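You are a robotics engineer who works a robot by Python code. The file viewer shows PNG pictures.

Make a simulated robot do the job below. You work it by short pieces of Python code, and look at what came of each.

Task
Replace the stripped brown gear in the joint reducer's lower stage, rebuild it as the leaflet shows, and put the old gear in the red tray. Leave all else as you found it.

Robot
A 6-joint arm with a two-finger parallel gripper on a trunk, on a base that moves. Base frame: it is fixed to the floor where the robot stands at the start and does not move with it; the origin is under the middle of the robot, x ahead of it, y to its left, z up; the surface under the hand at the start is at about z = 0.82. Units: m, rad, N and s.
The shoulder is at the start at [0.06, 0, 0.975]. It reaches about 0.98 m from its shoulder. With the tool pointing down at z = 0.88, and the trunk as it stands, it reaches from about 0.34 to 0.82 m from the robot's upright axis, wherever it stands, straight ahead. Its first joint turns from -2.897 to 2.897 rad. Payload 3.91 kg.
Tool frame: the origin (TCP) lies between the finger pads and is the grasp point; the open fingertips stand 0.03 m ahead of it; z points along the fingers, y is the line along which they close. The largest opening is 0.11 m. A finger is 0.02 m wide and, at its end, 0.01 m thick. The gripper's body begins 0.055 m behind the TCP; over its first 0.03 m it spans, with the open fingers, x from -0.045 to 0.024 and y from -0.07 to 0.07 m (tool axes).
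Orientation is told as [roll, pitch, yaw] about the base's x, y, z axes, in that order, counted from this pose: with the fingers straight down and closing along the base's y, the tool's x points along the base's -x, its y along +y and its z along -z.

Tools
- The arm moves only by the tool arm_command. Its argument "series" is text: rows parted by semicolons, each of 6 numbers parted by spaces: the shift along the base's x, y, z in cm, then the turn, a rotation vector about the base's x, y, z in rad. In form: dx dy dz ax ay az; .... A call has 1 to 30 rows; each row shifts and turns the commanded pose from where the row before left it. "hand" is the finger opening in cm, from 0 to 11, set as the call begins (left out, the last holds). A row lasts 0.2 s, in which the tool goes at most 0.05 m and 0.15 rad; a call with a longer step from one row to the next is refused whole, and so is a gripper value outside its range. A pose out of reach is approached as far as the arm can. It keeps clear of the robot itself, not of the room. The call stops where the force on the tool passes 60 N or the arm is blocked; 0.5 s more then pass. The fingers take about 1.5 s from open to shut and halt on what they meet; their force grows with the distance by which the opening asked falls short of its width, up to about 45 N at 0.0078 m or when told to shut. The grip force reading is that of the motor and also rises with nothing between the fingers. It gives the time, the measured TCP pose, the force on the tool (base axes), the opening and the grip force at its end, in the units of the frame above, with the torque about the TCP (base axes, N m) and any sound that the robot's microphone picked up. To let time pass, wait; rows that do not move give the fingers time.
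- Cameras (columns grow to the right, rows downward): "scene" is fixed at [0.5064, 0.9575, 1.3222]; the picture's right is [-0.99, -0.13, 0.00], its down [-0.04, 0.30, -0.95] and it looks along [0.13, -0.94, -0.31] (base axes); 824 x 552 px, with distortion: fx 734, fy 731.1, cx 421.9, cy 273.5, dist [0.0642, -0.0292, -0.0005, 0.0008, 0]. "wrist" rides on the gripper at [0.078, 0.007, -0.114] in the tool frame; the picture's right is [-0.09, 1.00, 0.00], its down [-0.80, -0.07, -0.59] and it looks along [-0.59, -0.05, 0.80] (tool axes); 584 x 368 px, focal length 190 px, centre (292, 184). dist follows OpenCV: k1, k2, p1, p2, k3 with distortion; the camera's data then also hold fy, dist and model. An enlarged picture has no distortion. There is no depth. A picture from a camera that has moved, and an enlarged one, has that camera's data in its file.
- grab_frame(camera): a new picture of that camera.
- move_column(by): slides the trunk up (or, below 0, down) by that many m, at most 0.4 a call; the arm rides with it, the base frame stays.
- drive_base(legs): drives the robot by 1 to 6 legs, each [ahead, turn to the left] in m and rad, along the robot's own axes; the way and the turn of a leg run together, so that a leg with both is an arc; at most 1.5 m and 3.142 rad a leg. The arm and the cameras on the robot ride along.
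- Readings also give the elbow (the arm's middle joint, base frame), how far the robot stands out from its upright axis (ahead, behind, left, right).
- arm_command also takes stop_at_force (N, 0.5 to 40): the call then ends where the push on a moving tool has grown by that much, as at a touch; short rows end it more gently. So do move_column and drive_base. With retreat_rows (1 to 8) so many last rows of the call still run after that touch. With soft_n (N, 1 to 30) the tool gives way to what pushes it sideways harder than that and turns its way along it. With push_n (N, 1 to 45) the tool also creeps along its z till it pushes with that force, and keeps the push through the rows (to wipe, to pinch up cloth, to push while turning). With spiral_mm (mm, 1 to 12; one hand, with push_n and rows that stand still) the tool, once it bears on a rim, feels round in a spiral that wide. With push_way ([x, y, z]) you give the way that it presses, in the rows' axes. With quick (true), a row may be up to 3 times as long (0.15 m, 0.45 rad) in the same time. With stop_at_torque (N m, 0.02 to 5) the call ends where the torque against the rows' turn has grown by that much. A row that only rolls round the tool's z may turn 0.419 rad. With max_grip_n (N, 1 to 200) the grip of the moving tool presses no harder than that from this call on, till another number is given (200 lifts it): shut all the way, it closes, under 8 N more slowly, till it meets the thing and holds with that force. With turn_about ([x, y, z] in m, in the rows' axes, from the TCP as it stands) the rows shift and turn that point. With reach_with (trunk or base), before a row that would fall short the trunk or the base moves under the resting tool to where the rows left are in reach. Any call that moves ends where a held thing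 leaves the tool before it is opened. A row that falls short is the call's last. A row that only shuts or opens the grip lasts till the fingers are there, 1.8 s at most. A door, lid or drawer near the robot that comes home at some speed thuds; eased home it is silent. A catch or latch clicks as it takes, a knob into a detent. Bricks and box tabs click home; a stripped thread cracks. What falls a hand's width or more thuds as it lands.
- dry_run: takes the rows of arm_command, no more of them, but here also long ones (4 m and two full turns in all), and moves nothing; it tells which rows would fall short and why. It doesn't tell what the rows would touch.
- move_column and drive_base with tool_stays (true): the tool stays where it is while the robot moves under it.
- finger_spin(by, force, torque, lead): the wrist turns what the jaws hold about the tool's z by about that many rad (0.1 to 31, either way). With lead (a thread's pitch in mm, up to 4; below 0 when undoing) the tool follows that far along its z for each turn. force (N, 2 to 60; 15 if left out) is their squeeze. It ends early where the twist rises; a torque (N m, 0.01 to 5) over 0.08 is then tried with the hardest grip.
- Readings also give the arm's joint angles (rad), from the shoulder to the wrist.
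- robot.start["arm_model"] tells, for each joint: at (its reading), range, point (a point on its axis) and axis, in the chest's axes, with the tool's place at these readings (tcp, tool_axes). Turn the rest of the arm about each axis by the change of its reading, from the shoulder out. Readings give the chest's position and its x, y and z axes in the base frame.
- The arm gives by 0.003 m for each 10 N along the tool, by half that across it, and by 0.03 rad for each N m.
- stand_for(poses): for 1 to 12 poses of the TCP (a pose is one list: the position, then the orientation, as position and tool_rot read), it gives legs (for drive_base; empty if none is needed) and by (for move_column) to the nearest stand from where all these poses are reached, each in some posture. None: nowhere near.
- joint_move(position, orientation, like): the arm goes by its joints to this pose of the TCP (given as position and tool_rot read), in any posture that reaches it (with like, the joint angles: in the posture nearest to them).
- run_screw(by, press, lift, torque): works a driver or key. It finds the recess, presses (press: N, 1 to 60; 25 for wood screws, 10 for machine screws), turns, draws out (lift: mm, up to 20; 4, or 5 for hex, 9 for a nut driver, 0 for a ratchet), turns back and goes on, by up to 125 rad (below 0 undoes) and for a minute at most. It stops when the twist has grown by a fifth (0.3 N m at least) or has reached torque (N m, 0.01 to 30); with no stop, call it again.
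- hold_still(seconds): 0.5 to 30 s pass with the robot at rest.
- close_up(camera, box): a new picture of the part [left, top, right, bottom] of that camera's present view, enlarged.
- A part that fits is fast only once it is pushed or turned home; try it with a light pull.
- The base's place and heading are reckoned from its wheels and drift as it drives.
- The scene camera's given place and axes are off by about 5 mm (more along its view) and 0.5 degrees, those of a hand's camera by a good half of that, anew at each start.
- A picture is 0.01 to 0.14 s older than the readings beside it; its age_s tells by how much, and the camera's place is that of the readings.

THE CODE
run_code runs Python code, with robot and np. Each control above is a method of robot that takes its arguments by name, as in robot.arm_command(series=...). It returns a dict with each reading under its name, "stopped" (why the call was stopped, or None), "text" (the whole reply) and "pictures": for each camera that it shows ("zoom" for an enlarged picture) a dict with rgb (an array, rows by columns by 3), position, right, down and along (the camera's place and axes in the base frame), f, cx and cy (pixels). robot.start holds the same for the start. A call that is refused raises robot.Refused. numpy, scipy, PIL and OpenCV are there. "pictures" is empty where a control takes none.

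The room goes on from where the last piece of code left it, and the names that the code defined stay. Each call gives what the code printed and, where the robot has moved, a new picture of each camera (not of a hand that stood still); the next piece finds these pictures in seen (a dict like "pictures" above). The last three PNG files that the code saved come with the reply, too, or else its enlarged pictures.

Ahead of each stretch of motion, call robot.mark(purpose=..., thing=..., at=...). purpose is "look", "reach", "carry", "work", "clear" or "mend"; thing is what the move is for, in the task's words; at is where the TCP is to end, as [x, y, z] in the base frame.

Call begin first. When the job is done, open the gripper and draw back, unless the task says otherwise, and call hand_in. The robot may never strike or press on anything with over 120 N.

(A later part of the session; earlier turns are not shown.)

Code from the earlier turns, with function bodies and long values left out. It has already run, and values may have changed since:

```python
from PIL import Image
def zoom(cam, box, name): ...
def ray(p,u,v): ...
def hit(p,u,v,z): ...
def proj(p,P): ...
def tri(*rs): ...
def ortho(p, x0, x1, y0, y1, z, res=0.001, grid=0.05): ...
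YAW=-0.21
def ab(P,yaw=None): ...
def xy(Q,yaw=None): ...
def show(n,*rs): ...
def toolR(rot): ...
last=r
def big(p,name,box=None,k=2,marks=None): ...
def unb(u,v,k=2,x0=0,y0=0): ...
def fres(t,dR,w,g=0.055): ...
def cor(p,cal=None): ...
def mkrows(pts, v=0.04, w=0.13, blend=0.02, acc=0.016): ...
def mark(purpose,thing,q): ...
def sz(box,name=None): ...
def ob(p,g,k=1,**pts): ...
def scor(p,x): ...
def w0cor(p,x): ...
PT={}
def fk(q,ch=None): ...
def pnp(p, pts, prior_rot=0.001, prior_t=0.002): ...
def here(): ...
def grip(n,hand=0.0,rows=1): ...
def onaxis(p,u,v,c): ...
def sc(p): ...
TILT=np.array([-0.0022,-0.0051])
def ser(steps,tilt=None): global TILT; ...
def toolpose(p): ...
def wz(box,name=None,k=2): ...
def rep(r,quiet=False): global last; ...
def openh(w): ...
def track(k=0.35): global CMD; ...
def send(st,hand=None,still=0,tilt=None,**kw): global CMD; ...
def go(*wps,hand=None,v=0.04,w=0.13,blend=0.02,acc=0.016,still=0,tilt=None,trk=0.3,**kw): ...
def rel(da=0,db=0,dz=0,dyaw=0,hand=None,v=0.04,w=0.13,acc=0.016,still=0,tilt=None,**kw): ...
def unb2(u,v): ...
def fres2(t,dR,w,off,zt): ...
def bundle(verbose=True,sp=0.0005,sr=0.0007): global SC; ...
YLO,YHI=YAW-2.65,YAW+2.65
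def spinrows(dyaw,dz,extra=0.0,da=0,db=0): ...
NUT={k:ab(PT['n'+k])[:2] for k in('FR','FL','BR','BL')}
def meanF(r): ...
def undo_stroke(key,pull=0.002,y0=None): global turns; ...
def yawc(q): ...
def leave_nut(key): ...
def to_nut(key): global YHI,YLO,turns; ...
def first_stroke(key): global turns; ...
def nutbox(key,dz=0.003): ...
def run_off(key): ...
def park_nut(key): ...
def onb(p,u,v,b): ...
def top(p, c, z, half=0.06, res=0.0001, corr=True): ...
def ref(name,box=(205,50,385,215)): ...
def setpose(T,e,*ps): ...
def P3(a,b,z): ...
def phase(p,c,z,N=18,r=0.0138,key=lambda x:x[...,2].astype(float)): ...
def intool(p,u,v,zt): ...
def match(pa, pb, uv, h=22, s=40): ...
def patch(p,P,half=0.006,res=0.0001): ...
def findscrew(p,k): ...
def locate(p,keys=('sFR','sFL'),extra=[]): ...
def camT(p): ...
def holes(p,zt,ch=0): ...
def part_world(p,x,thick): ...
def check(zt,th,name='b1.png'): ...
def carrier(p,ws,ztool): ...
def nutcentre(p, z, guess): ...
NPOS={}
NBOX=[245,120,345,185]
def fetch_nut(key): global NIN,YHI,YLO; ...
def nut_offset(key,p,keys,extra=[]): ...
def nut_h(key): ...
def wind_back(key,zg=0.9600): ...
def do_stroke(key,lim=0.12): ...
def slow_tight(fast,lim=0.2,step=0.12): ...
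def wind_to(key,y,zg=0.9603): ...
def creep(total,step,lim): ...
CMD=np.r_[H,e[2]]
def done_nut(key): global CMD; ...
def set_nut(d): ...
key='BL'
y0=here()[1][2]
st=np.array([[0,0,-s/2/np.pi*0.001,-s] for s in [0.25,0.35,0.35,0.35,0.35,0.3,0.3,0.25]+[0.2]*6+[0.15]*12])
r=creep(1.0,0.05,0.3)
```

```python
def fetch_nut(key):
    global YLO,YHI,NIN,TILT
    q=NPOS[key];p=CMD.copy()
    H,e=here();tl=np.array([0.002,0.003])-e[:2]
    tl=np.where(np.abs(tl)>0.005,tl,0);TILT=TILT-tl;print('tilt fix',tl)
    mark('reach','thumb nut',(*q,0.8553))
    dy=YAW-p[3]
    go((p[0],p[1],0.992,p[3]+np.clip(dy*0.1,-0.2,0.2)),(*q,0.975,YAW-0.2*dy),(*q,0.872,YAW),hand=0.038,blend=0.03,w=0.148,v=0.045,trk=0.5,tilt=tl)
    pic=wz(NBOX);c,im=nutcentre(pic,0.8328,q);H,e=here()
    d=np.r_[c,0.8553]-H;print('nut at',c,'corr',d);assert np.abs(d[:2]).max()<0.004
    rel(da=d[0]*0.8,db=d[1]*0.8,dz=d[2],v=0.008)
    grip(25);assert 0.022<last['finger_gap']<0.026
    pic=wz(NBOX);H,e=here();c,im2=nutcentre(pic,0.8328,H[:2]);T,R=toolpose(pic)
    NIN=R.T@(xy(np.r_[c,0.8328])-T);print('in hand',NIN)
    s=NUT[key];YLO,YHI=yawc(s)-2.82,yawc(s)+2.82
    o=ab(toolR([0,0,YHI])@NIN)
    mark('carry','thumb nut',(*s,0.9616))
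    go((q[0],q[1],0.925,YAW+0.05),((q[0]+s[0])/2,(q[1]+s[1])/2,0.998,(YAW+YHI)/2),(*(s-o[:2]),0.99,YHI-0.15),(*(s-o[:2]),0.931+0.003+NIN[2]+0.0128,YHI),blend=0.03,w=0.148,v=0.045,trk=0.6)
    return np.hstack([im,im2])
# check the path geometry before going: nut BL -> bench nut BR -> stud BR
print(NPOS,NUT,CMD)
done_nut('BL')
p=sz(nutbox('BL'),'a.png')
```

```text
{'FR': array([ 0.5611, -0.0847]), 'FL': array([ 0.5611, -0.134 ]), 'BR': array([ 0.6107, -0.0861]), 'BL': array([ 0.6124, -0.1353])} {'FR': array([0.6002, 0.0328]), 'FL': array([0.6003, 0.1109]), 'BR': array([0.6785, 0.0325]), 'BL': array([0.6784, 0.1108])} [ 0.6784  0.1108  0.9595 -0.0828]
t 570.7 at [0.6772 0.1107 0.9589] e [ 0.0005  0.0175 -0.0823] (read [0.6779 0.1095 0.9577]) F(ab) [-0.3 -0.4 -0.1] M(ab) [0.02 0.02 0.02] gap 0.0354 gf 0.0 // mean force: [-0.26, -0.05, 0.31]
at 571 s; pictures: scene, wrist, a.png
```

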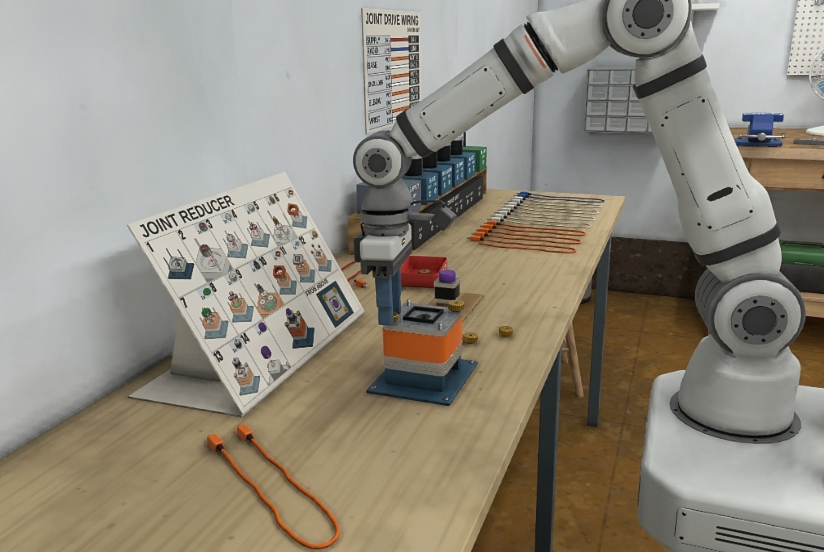

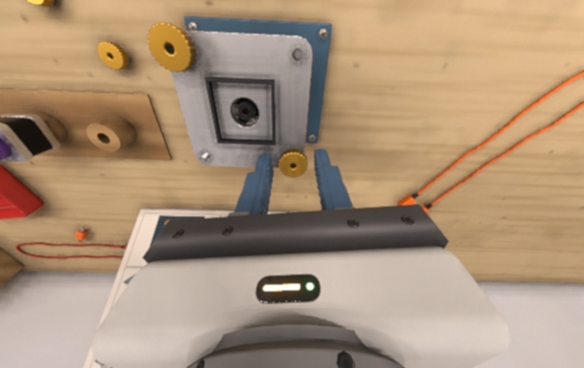

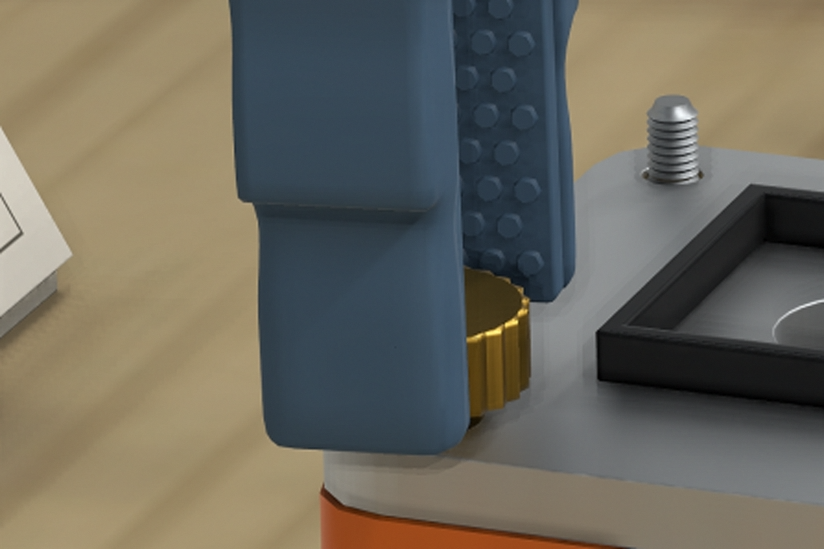

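```python
key='FL'
im=fetch_nut(key)
Image.fromarray(im).save('c.png')
pw=wz([160,40,440,216],'b.png')
p=sz(nutbox(key),'a.png')
p2=sz(nutbox('BL'))
Image.fromarray(np.vstack([p['rgb'],p2['rgb']])).save('a.png')
```

```text
tilt fix [ 0.     -0.0145]
t 573.5 at [ 0.5616 -0.1334  0.8734] e [-0.0009  0.0029 -0.2054] (read [ 0.5614 -0.1348  0.8725]) F(ab) [-0.5  0.1  1. ] M(ab) [-0.03 -0.02  0.05] gap 0.0377 gf 0.0
nut at [ 0.5603 -0.1333] corr [-0.0013  0.0001 -0.0181]
t 574.5 at [ 0.561  -0.134   0.8551] e [-0.0007  0.0018 -0.2049] (read [ 0.5596 -0.1345  0.8539]) F(ab) [ 0.2  1.6 -0.3] M(ab) [ 0.02 -0.02 -0.01] gap 0.0377 gf 0.1
t 576.1 at [ 0.5605 -0.134   0.8541] e [-0.0008  0.0027 -0.2157] (read [ 0.5597 -0.1345  0.8535]) F(ab) [-0.6 -0.4  0.6] M(ab) [0.   0.03 0.01] gap 0.0239 gf 21.8 // mean force: [0.02, 0.08, 0.12]
in hand [-0.0001  0.      0.0213]
t 581.4 at [0.6001 0.1102 0.9668] e [0.0019 0.0021 2.818 ] (read [0.6    0.1101 0.9663]) F(ab) [-0.2  0.5 -0.3] M(ab) [ 0.01 -0.02  0.  ] gap 0.0239 gf 21.9
at 581 s; pictures: scene, wrist, c.png, b.png, a.png
```

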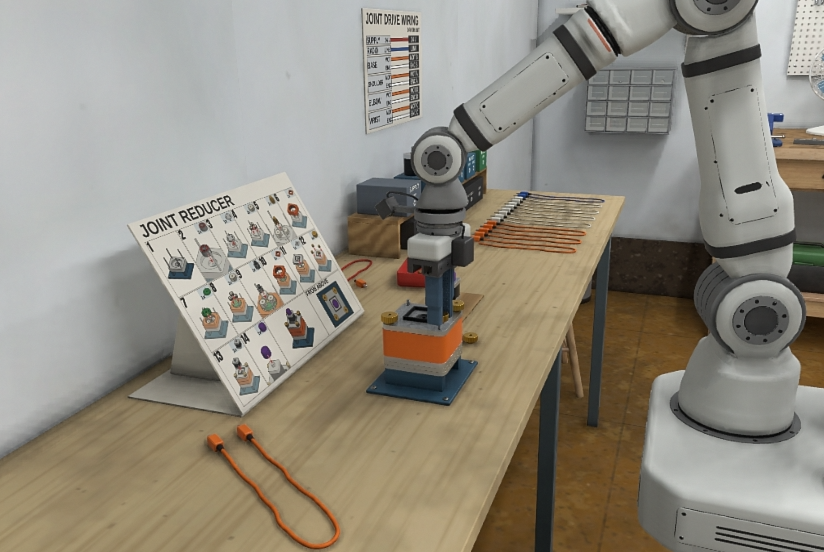

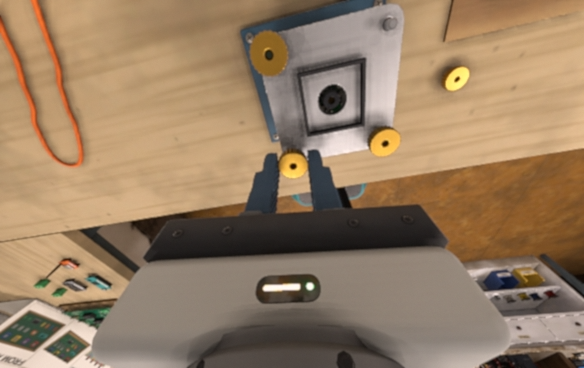

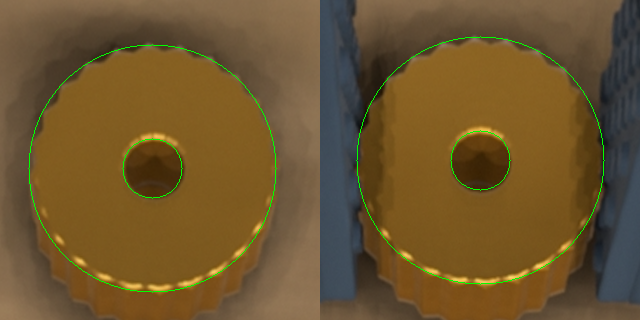

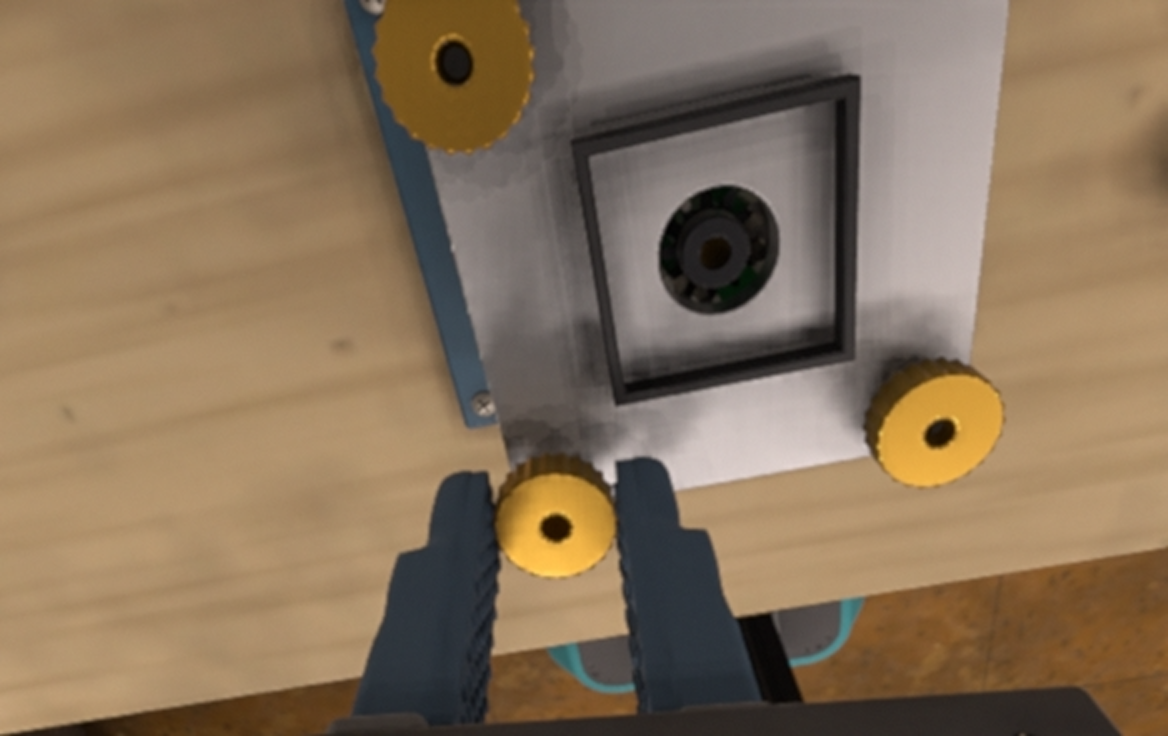

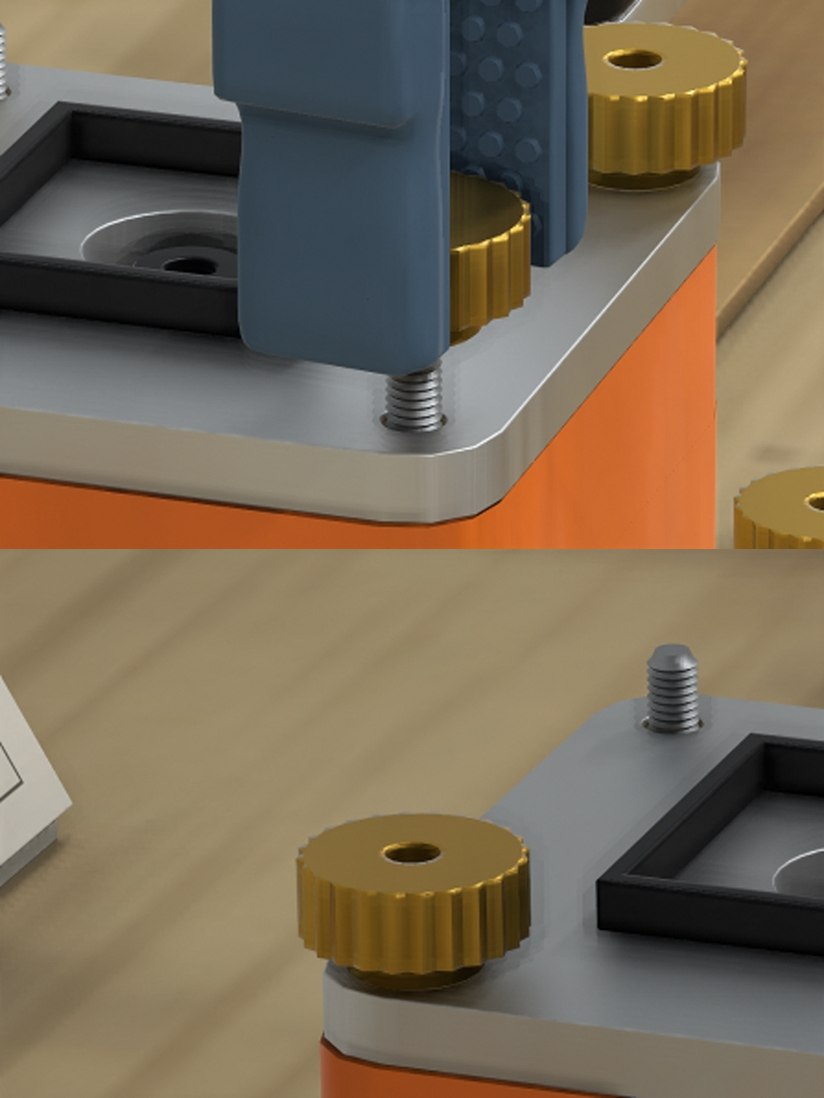

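```python
print('BL top',onaxis(sc(p2),412,303,NUT['BL']))
ex=[(np.r_[xy(NUT['BL']),0.9348],unb(454,62)),(np.r_[xy(NUT['FR']),0.9348],unb(940,432))]
print(PT['sFL'])
d=nut_offset(key,pw,('sFL',),ex)
print(hit(pw,*unb(556,527),here()[0][2]-NIN[2]))
```

```text
BL top [0.6784 0.1108 0.9346]
[0.5989 0.0133 0.8275]
locate [0.5998 0.1108 0.9666] [0.0021 0.002  2.8182] vs [0.6001 0.1102 0.9668] [0.86] 1.5
nut bottom [0.5998 0.1107 0.9324] to go [0.4836 0.1484]
[ 0.608  -0.0179  0.9455]
at 581 s; pictures: none, as the robot has not moved
```

```python
z=set_nut(d*0.7)
p=sz(nutbox(key),'a.png')
```

```text
t 583.5 at [0.5999 0.1106 0.9604] e [ 0.0024 -0.      2.8159] (read [0.5987 0.1097 0.9593]) F(ab) [ 0.1 -0.1  0.6] M(ab) [ 0.04 -0.02  0.  ] gap 0.0239 gf 21.8 STOP: stopped in row 8: the force on the tool changed by as much as was asked; the commanded pose now lies on the ro
nut top z 0.9390469781217825
at 583 s; pictures: scene, wrist, a.png
```

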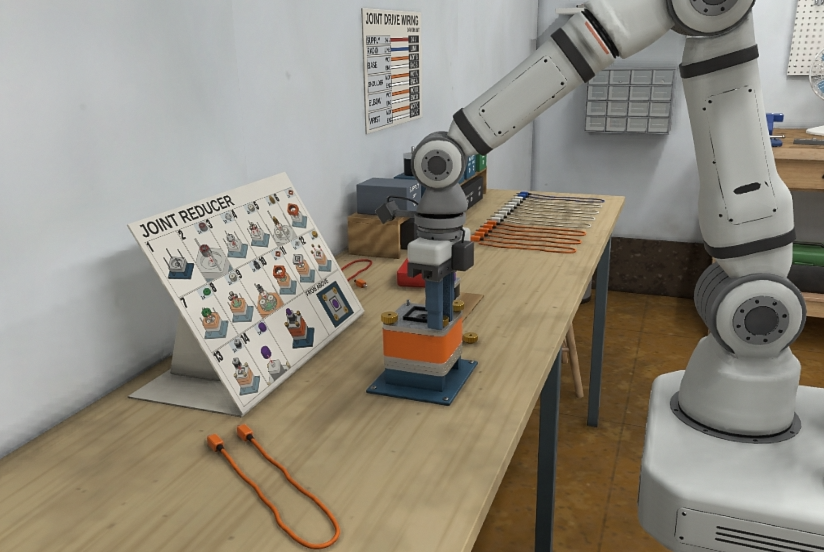

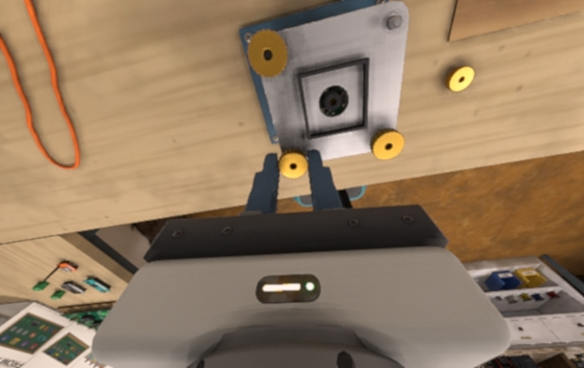

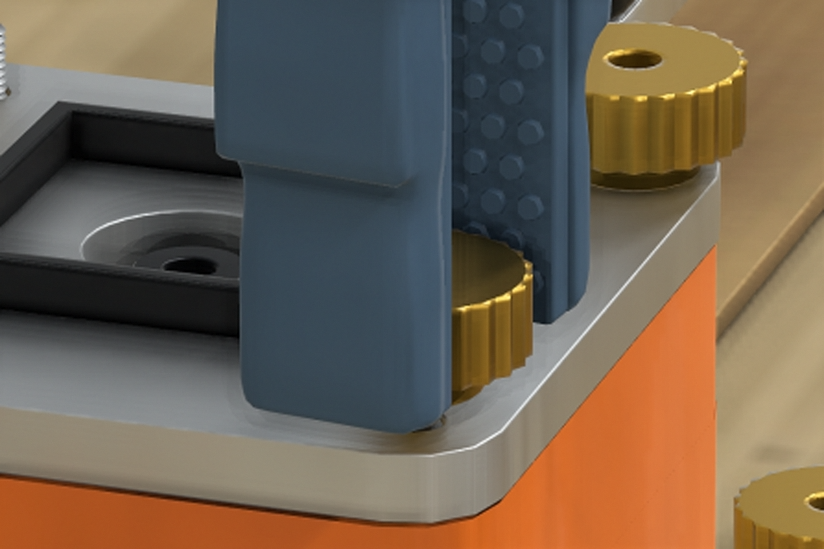

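```python
mark('work','thumb nut',(*NUT[key],0.959))
d=YLO-CMD[3]
r=send(spinrows(d,d/2/np.pi*0.001,-0.0004),stop_at_torque=0.2)
if not r['stopped']:
  for i in range(3):
    r=do_stroke(key)
    if r['stopped']: print(r['stopped']);break
p=sz(nutbox(key),'a.png')
```

```text
t 586.8 at [0.5995 0.1103 0.9591] e [-0.002  -0.0013 -2.8164] (read [0.5997 0.1116 0.9578]) F(ab) [-4.2  3.1  3.6] M(ab) [-0.    0.05  0.01] gap 0.0239 gf 21.8
t 591.1 at [0.5995 0.1111 0.9601] e [ 0.0062 -0.0009  2.8295] (read [0.5995 0.1107 0.9593]) F(ab) [ 0.7 -0.7  0.5] M(ab) [ 0.03 -0.03 -0.03] gap 0.0319 gf 0.1
t 592.1 at [0.5995 0.1106 0.9599] e [ 0.0055 -0.0007  2.8221] (read [0.5993 0.1105 0.9593]) F(ab) [-0.8  0.1  0.8] M(ab) [-0.02  0.01  0.03] gap 0.0236 gf 19.7 // mean force: [-0.29, -0.23, 0.28]
t 595.5 at [0.5994 0.1104 0.9585] e [-0.0006  0.0035 -2.8176] (read [0.5991 0.1094 0.9575]) F(ab) [-0.8  2.4  0. ] M(ab) [0.08 0.04 0.02] gap 0.0236 gf 19.2
t 599.6 at [0.6002 0.1109 0.96  ] e [0.0053 0.0017 2.8278] (read [0.6004 0.1102 0.9587]) F(ab) [-0.1  0.2  0.8] M(ab) [-0.    0.02 -0.01] gap 0.0323 gf 0.1
t 600.6 at [0.6005 0.1111 0.9601] e [0.0047 0.0036 2.8265] (read [0.6005 0.1105 0.9585]) F(ab) [2.5 0.8 0.6] M(ab) [ 0.   -0.06 -0.03] gap 0.0236 gf 19.6 // mean force: [0.61, 0.13, -0.04]
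t 604.0 at [0.5999 0.1106 0.9586] e [-0.0005  0.0062 -2.8154] (read [0.5997 0.1106 0.9576]) F(ab) [0.5 5.3 3. ] M(ab) [0.05 0.02 0.02] gap 0.0236 gf 20.1
t 608.3 at [0.6006 0.1104 0.9597] e [ 0.0017 -0.0026  2.8319] (read [0.5995 0.1106 0.9587]) F(ab) [-0.   0.2 -0.7] M(ab) [-0.01  0.01 -0.02] gap 0.0325 gf 0.1
t 609.6 at [0.6003 0.1104 0.9591] e [ 0.0025 -0.0028  2.8256] (read [0.6002 0.1096 0.9587]) F(ab) [-0.  -0.8 -0.1] M(ab) [0.05 0.02 0.05] gap 0.0237 gf 19.9 // mean force: [-0.42, -0.21, -0.06]
t 613.0 at [0.6005 0.111  0.9589] e [ 0.0032  0.0057 -2.8171] (read [0.601  0.1123 0.9584]) F(ab) [ 0.7  3.8 -0.4] M(ab) [ 0.1  -0.07  0.  ] gap 0.0236 gf 19.1
at 613 s; pictures: scene, wrist, a.png
```

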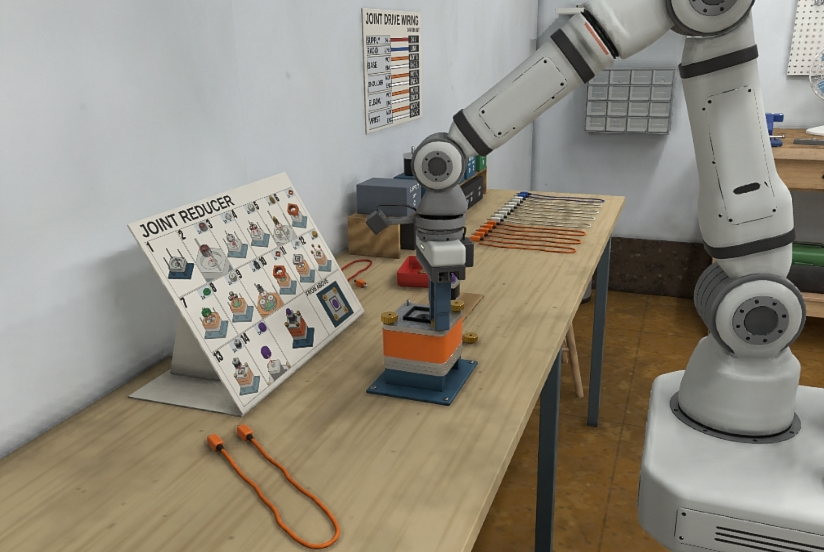

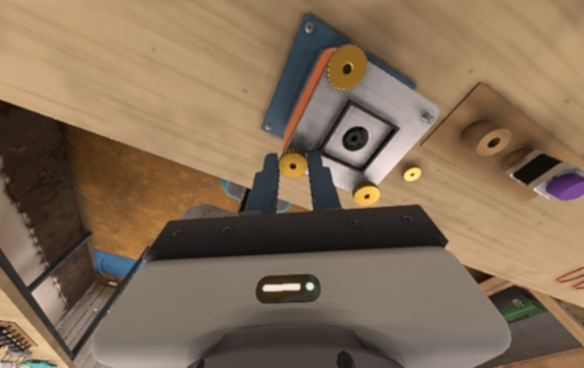

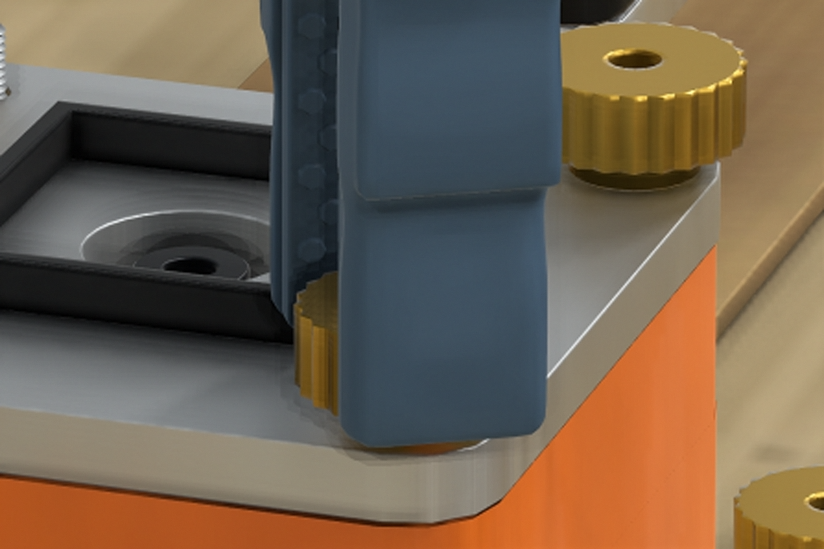

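```python
def finish(key):
    wind_back(key)
    grip(30)
    y0=here()[1][2]
    st=np.array([[0,0,-s/2/np.pi*0.001,-s] for s in [0.25,0.35,0.35,0.35,0.3,0.25,0.2,0.15]+[0.1]*22])
    r=send(st,stop_at_torque=0.25)
    print(r['stopped'],'turned',y0-here()[1][2]);return r
r=finish(key)
p=sz(nutbox(key),'a.png')
```

```text
t 616.9 at [0.5996 0.1107 0.9601] e [0.0022 0.0001 2.829 ] (read [0.5996 0.1104 0.9595]) F(ab) [ 0.9 -0.1 -0.4] M(ab) [0.02 0.01 0.01] gap 0.0318 gf 0.1
t 618.3 at [0.6    0.1107 0.9605] e [ 0.0021 -0.0005  2.829 ] (read [0.5998 0.1089 0.959 ]) F(ab) [0.2 0.1 2.8] M(ab) [ 0.02 -0.01  0.  ] gap 0.0232 gf 25.6 // mean force: [0.14, 0.53, 0.48]
t 623.6 at [0.6001 0.1108 0.9601] e [ 0.0059  0.0004 -0.4606] (read [0.5992 0.1099 0.9604]) F(ab) [-0.7  0.7 -0.1] M(ab) [-0.   -0.03 -0.1 ] gap 0.0231 gf 24.7 STOP: stopped in row 20: the torque grew by the amount asked; the commanded pose is now the measured one
stopped in row 20: the torque grew by the amount asked; the commanded pose is now the measured one turned 3.2895731694271566
at 624 s; pictures: scene, wrist, a.png
```

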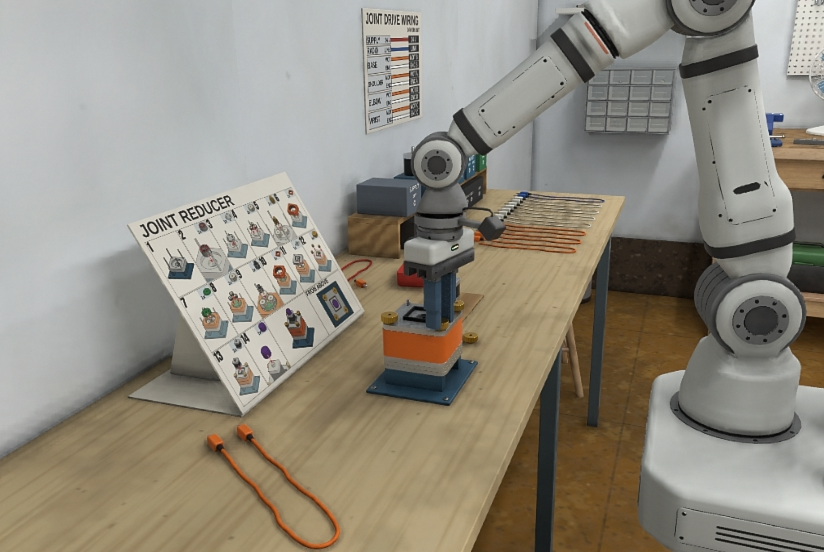

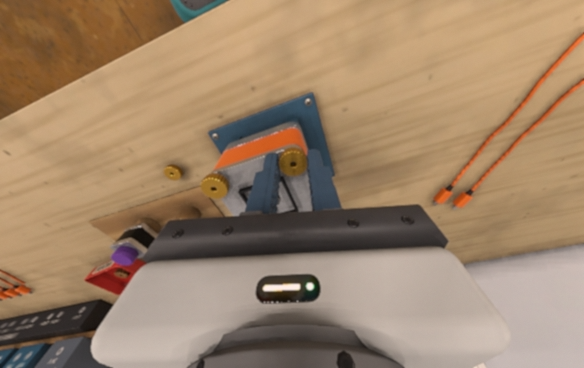

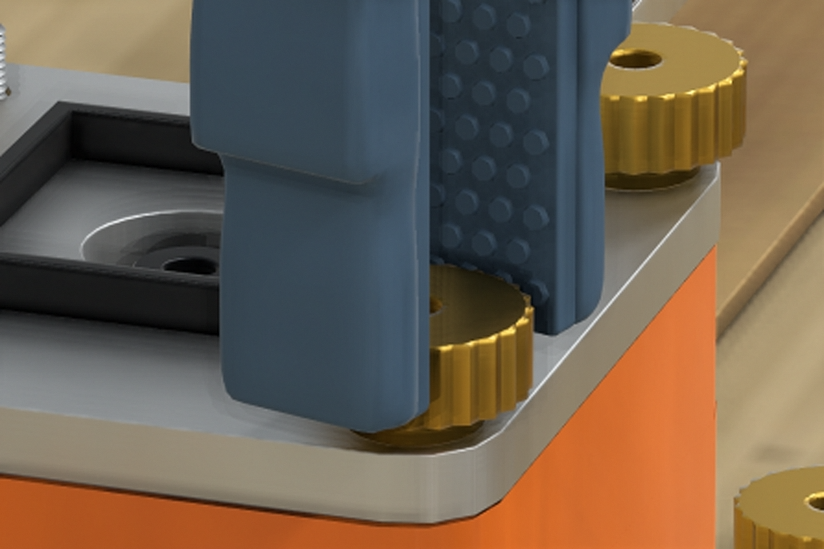

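```python
done_nut('FL')
key='BR'
im=fetch_nut(key)
Image.fromarray(im).save('c.png')
pw=wz([160,40,440,216],'b.png')
p=sz(nutbox(key),'a.png')
p2=sz(nutbox('FL'))
Image.fromarray(np.vstack([p['rgb'],p2['rgb']])).save('a.png')
```

```text
t 624.4 at [0.6005 0.1103 0.96  ] e [ 0.0063 -0.0004 -0.4602] (read [0.5992 0.1099 0.9602]) F(ab) [-0.3 -0.2  0. ] M(ab) [-0.02 -0.02 -0.02] gap 0.0363 gf 0.0 // mean force: [-0.32, 0.06, 0.54]
tilt fix [0. 0.]
t 626.7 at [ 0.6116 -0.086   0.8731] e [ 0.0043 -0.0014 -0.2078] (read [ 0.6116 -0.0861  0.8718]) F(ab) [-0.5 -0.3 -0.5] M(ab) [ 0.02 -0.04 -0.03] gap 0.0381 gf 0.1
nut at [ 0.6111 -0.0859] corr [-0.0005  0.0001 -0.0178]
t 627.7 at [ 0.61   -0.0857  0.8538] e [ 0.0036 -0.0009 -0.2063] (read [ 0.6101 -0.0873  0.8539]) F(ab) [-0.5 -0.5 -0.1] M(ab) [-0.01 -0.02 -0.04] gap 0.0381 gf 0.1
t 628.9 at [ 0.6103 -0.0856  0.8543] e [ 0.0042 -0.0001 -0.208 ] (read [ 0.6103 -0.086   0.8544]) F(ab) [-0.7 -0.1  0.1] M(ab) [-0.02  0.02 -0.02] gap 0.0233 gf 21.5 // mean force: [0.04, -0.19, 0.09]
in hand [-0.0003  0.      0.0215]
t 633.9 at [0.6774 0.0329 0.9678] e [ 0.0066 -0.0002  2.6271] (read [0.6773 0.0315 0.9658]) F(ab) [-0.5 -0.2 -1.1] M(ab) [ 0.01  0.   -0.03] gap 0.0233 gf 21.4
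at 634 s; pictures: scene, wrist, c.png, b.png, a.png
```

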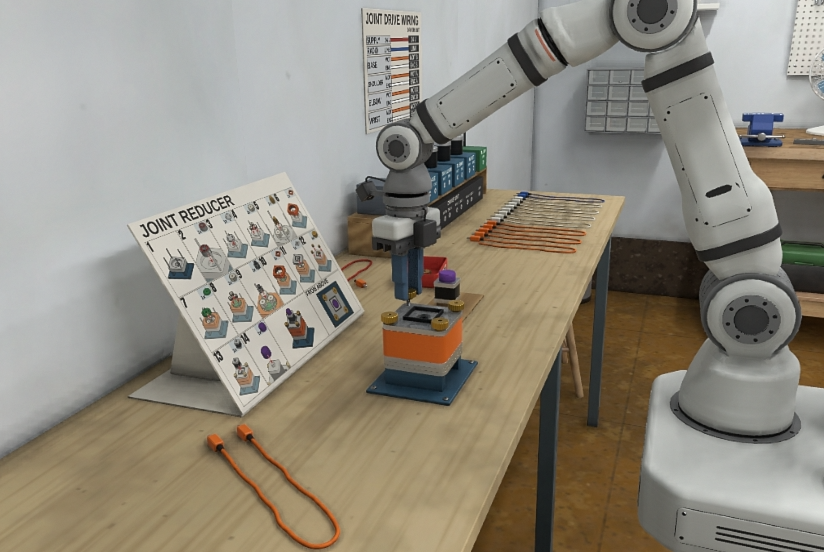

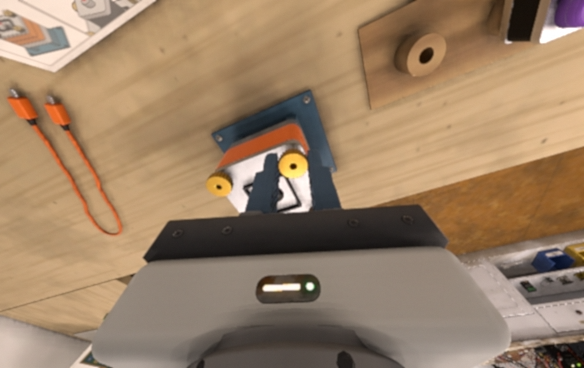

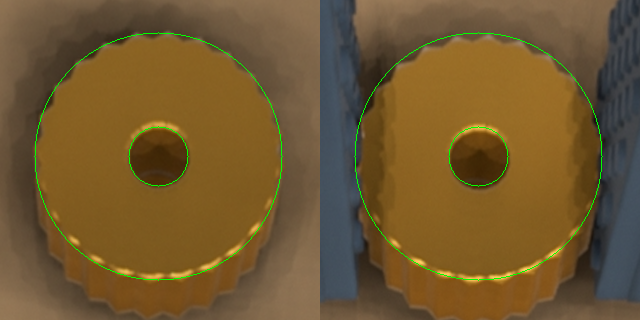

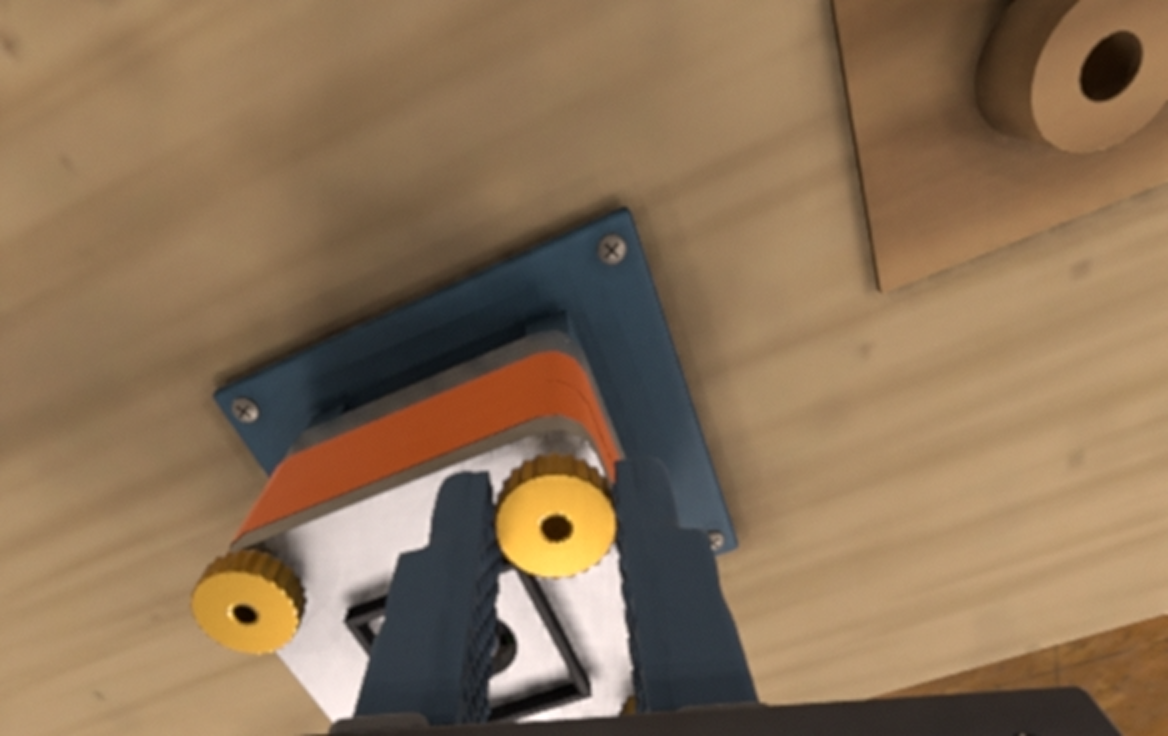

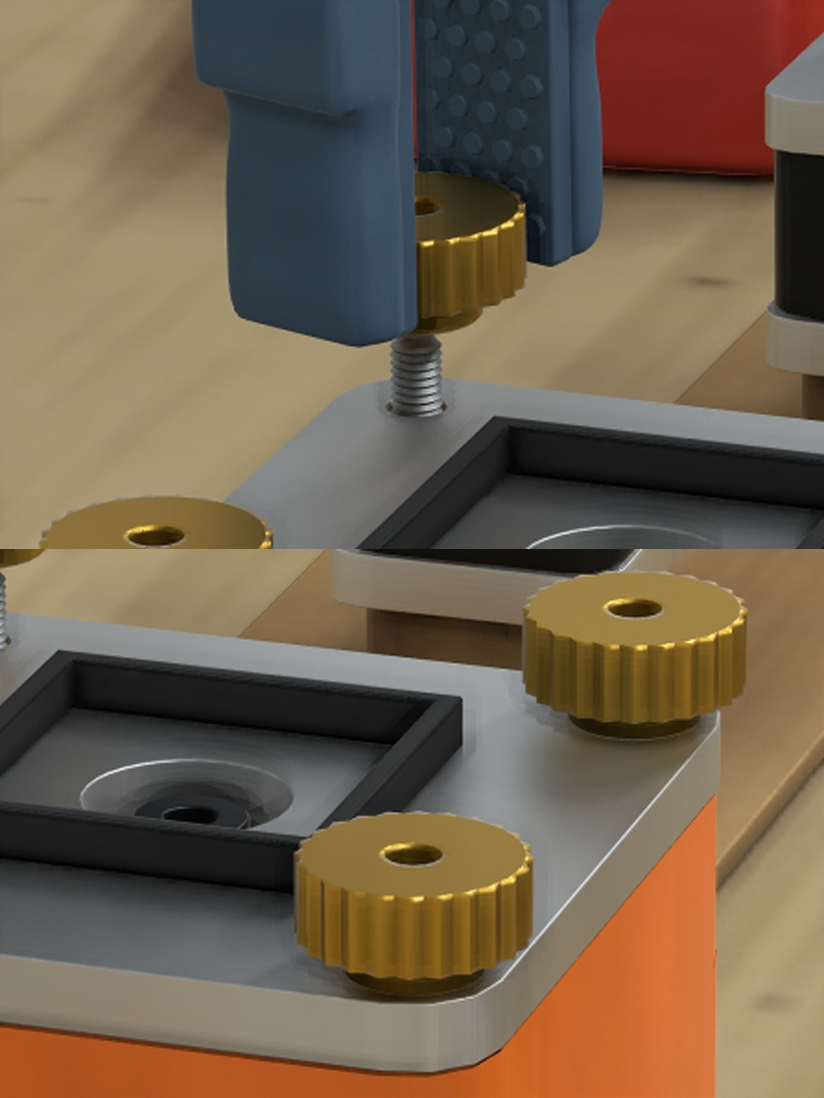

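```python
print('FL top',onaxis(sc(p2),413,304,NUT['FL']),'FR top',onaxis(sc(p2),635,59,NUT['FR']))
ex=[(np.r_[xy(NUT['BL']),0.9346],unb(245,614))]
d=nut_offset(key,pw,('sBL','sBR'),ex)
```

```text
FL top [0.6001 0.1108 0.9347] FR top [0.5998 0.0327 0.9348]
Traceback (most recent call last):
  File "code120", line 3, in <module>
    d=nut_offset(key,pw,('sBL','sBR'),ex)
  File "code100", line 3, in nut_offset
    T,e=locate(p,keys,extra)
        ~~~~~~^^^^^^^^^^^^^^
  File "code82", line 14, in locate
    uv,s_=findscrew(p,k);scs.append(round(float(s_),2))
          ~~~~~~~~~^^^^^
  File "code82", line 8, in findscrew
    im,f_=patch(p,PT[k],0.0095);m=cv2.matchTemplate(im,TPL[k],cv2.TM_CCOEFF_NORMED);j,i=np.unravel_index(m.argmax(),m.shape)
                                                       ~~~^^^
KeyError: 'sBL'
at 634 s; pictures: none, as the robot has not moved
```

```python
ex=[(np.r_[xy(NUT['BL']),0.9346],unb(245,614)),(PT['sBL'],unb(244.5,410)),(PT['sBR'],unb(612,249))]
d=nut_offset(key,pw,(),ex)
print(onaxis(sc(p),419,206,NUT['BR']),onaxis(sc(p),416,345,NUT['BR']))
```

```text
locate [0.6777 0.0329 0.9674] [ 0.0066 -0.0003  2.6271] vs [0.6774 0.0329 0.9678] [] 0.9
nut bottom [0.6773 0.0327 0.933 ] to go [ 1.1268 -0.1925]
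[0.6776 0.0322 0.9461] [0.6782 0.0324 0.9293]
at 634 s; pictures: none, as the robot has not moved
```

```python
z=set_nut(d*1.0)
p=sz(nutbox(key),'a.png')
```

```text
t 635.7 at [0.679  0.0324 0.9637] e [ 0.0071 -0.002   2.625 ] (read [0.6789 0.0321 0.9621]) F(ab) [-2.   0.1 -2. ] M(ab) [ 0.04 -0.01  0.02] gap 0.0233 gf 22.0 STOP: stopped in row 7: the force on the tool changed by as much as was asked; the commanded pose now lies on the ro
nut top z 0.9421413454841618
at 636 s; pictures: scene, wrist, a.png
```

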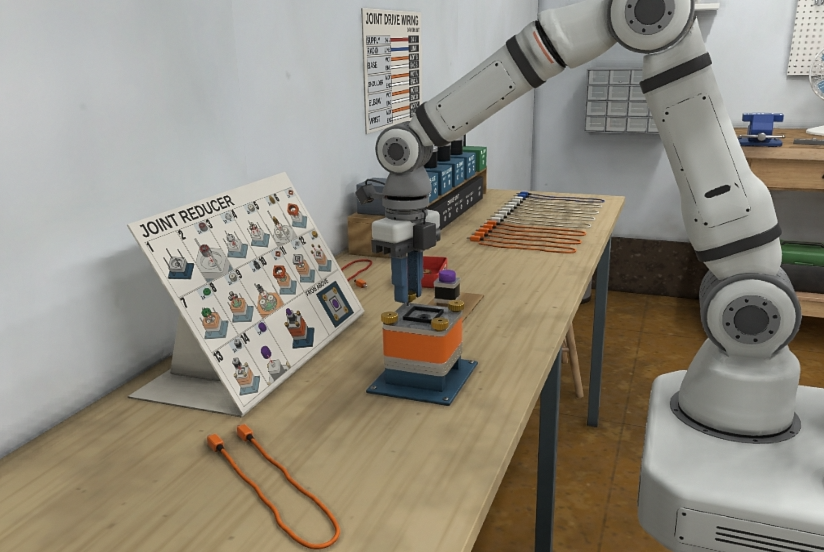

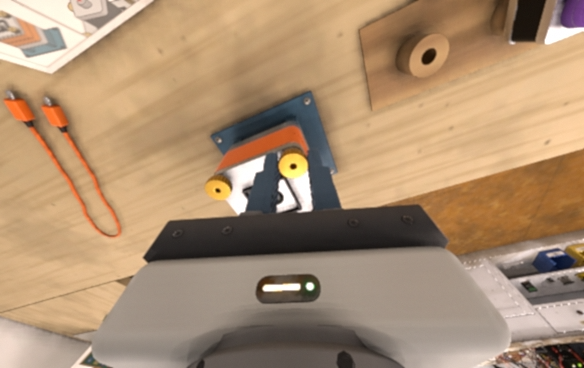

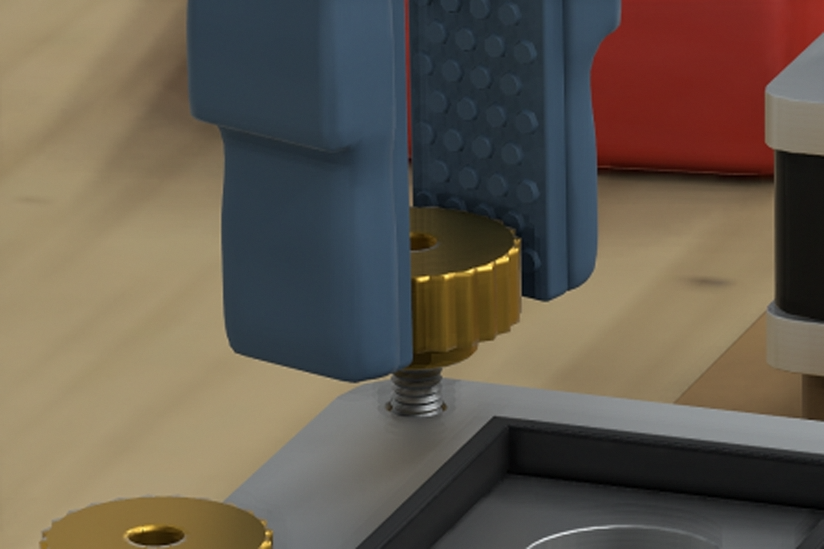

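```python
r=send(np.array([[-0.0005,0,-0.0002,0]]+[[0,0,-0.001,0]]*4),stop_at_force=5)
print('nut top',here()[0][2]-NIN[2])
p=sz(nutbox(key),'a.png')
```

```text
t 637.3 at [0.6781 0.0327 0.9603] e [ 0.0037 -0.0041  2.6253] (read [0.6778 0.0324 0.9581]) F(ab) [-1.7  2.8  0.3] M(ab) [ 0.01 -0.01 -0.01] gap 0.0238 gf 26.6 STOP: stopped in row 5: the force on the tool changed by as much as was asked; the commanded pose now lies on the ro
nut top 0.9388119321897935
at 637 s; pictures: scene, wrist, a.png
```

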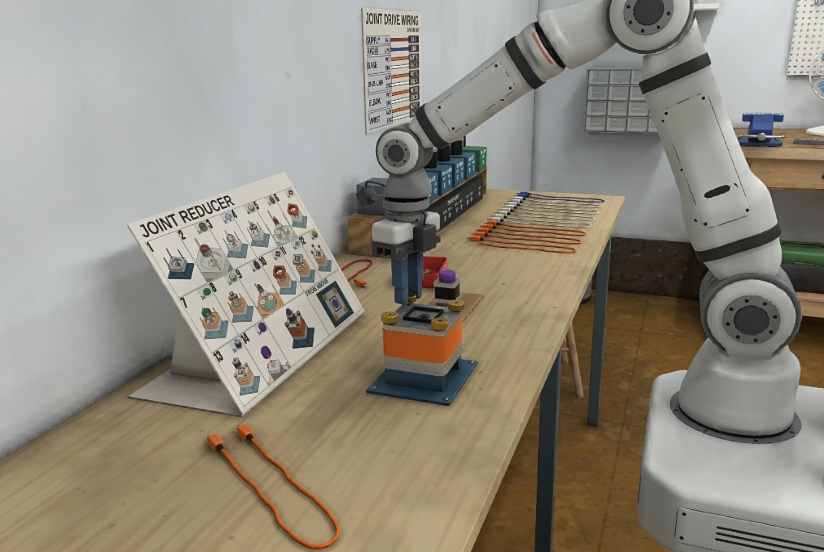

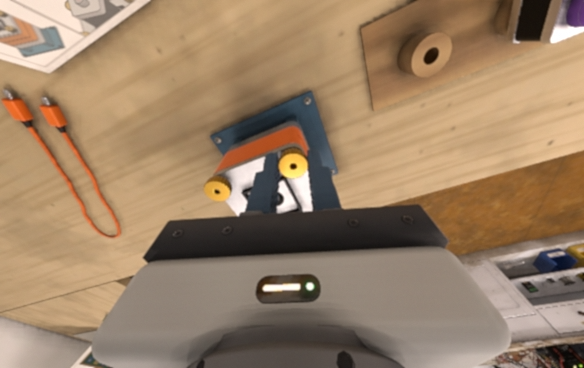

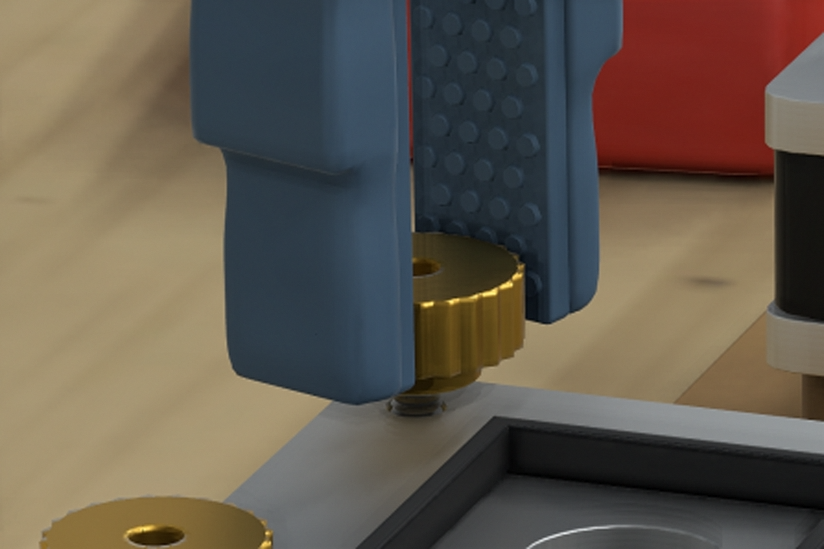

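```python
mark('work','thumb nut',(*NUT[key],0.959))
d=YLO-CMD[3]
r=send(spinrows(d,d/2/np.pi*0.001,-0.0002),stop_at_torque=0.2)
if not r['stopped']:
  for i in range(3):
    r=do_stroke(key)
    if r['stopped']: print(r['stopped']);break
p=sz(nutbox(key),'a.png')
```

```text
t 640.7 at [0.6781 0.0326 0.9598] e [ 0.0033 -0.0015 -3.0064] (read [0.6789 0.0317 0.9592]) F(ab) [-2.   2.1 -0.1] M(ab) [0.03 0.05 0.02] gap 0.0234 gf 26.3
t 644.6 at [0.6796 0.032  0.9607] e [ 0.0099 -0.0019  2.6353] (read [0.6794 0.0318 0.9606]) F(ab) [-0.1 -0.2 -0.2] M(ab) [0.01 0.   0.02] gap 0.0324 gf 0.1
t 645.9 at [0.6796 0.0319 0.96  ] e [ 0.0103 -0.0034  2.6372] (read [0.6796 0.0318 0.9604]) F(ab) [-0.5  0.1  0.5] M(ab) [0.01 0.01 0.  ] gap 0.0237 gf 19.3 // mean force: [-0.17, -0.05, -0.12]
t 649.3 at [0.6797 0.0331 0.9601] e [-0.0003  0.0017 -3.0092] (read [0.679  0.0325 0.9584]) F(ab) [ 1.   5.1 -0.8] M(ab) [0.24 0.07 0.01] gap 0.0237 gf 19.0
t 654.0 at [0.679  0.0324 0.9606] e [ 0.0069 -0.0033  2.6362] (read [0.6792 0.0312 0.9612]) F(ab) [-0.9  0.3  0.4] M(ab) [0.04 0.02 0.02] gap 0.0316 gf 0.0
t 654.9 at [0.679  0.0325 0.9624] e [ 0.0054 -0.001   2.6367] (read [0.6795 0.0322 0.9607]) F(ab) [2.5 0.6 0.3] M(ab) [ 0.01 -0.04  0.  ] gap 0.0235 gf 19.6 // mean force: [1.18, 0.21, 0.4]
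t 658.3 at [0.6796 0.0328 0.9611] e [ 0.0011  0.0039 -3.0096] (read [0.6778 0.0318 0.9597]) F(ab) [1.8 4.1 0.3] M(ab) [0.26 0.01 0.05] gap 0.0233 gf 18.8
t 663.0 at [0.6804 0.032  0.9617] e [ 0.0067 -0.0029  2.6344] (read [0.68   0.0325 0.961 ]) F(ab) [-0.2  0.5 -0.1] M(ab) [-0.03 -0.02  0.01] gap 0.0327 gf 0.2
t 664.4 at [0.6801 0.032  0.9619] e [ 0.0067 -0.0034  2.6345] (read [0.6798 0.0314 0.9609]) F(ab) [ 0.2 -0.1  2.9] M(ab) [ 0.01  0.01 -0.01] gap 0.0240 gf 20.1 // mean force: [-0.19, 0.1, 0.78]
t 667.9 at [0.6786 0.0326 0.9612] e [ 0.0014  0.004  -3.0069] (read [0.6798 0.0338 0.9603]) F(ab) [0.9 4.2 2.5] M(ab) [ 0.05 -0.05  0.05] gap 0.0241 gf 20.3
at 668 s; pictures: scene, wrist, a.png
```

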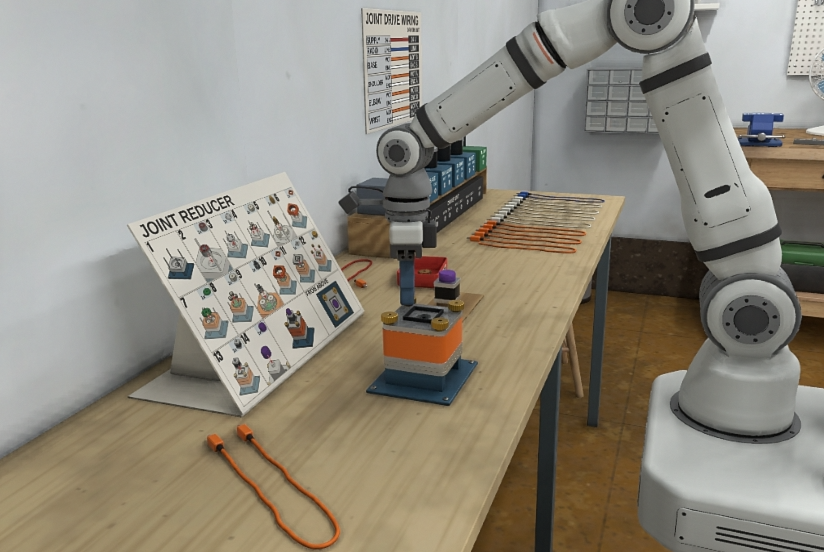

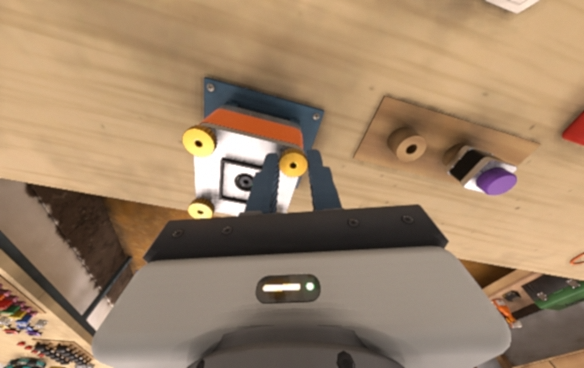

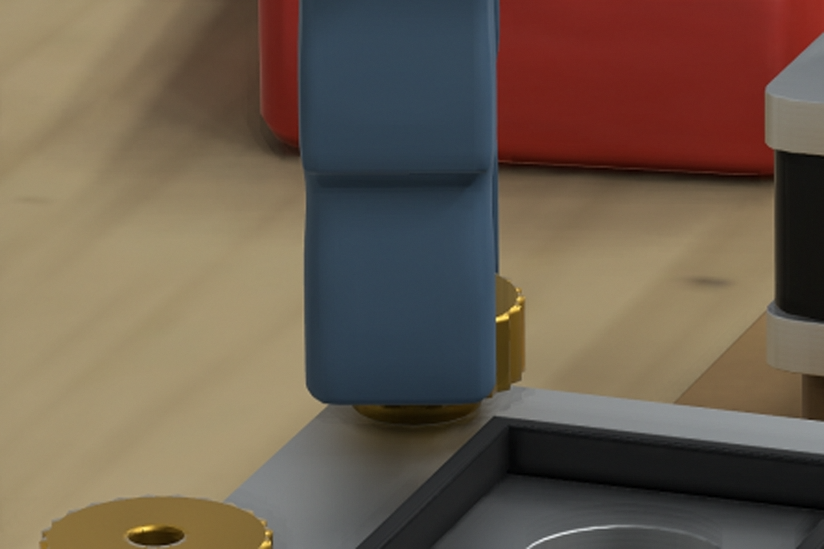

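```python
CMD[0]+=0.0008;CMD[2]+=0.0012
r=finish(key)
p=sz(nutbox(key),'a.png')
```

```text
t 672.2 at [0.6777 0.0323 0.9589] e [ 0.0065 -0.0037  2.6362] (read [0.6774 0.0316 0.9595]) F(ab) [-0.   1.5  1.1] M(ab) [-0.    0.01  0.01] gap 0.0321 gf 0.1
t 673.1 at [0.6784 0.0326 0.9588] e [ 0.0046 -0.0025  2.6329] (read [0.6775 0.0334 0.957 ]) F(ab) [1.6 3.3 0.3] M(ab) [ 0.04 -0.   -0.02] gap 0.0232 gf 26.4 // mean force: [0.94, 1.55, 0.41]
t 678.1 at [0.6775 0.0325 0.9587] e [ 0.0078  0.0026 -0.4064] (read [0.6773 0.0332 0.9568]) F(ab) [-0.3 -0.1  0.3] M(ab) [0.01 0.02 0.06] gap 0.0232 gf 25.8 STOP: stopped in row 17: the torque grew by the amount asked; the commanded pose is now the measured one
stopped in row 17: the torque grew by the amount asked; the commanded pose is now the measured one turned 3.0393077139996327
at 678 s; pictures: scene, wrist, a.png
```

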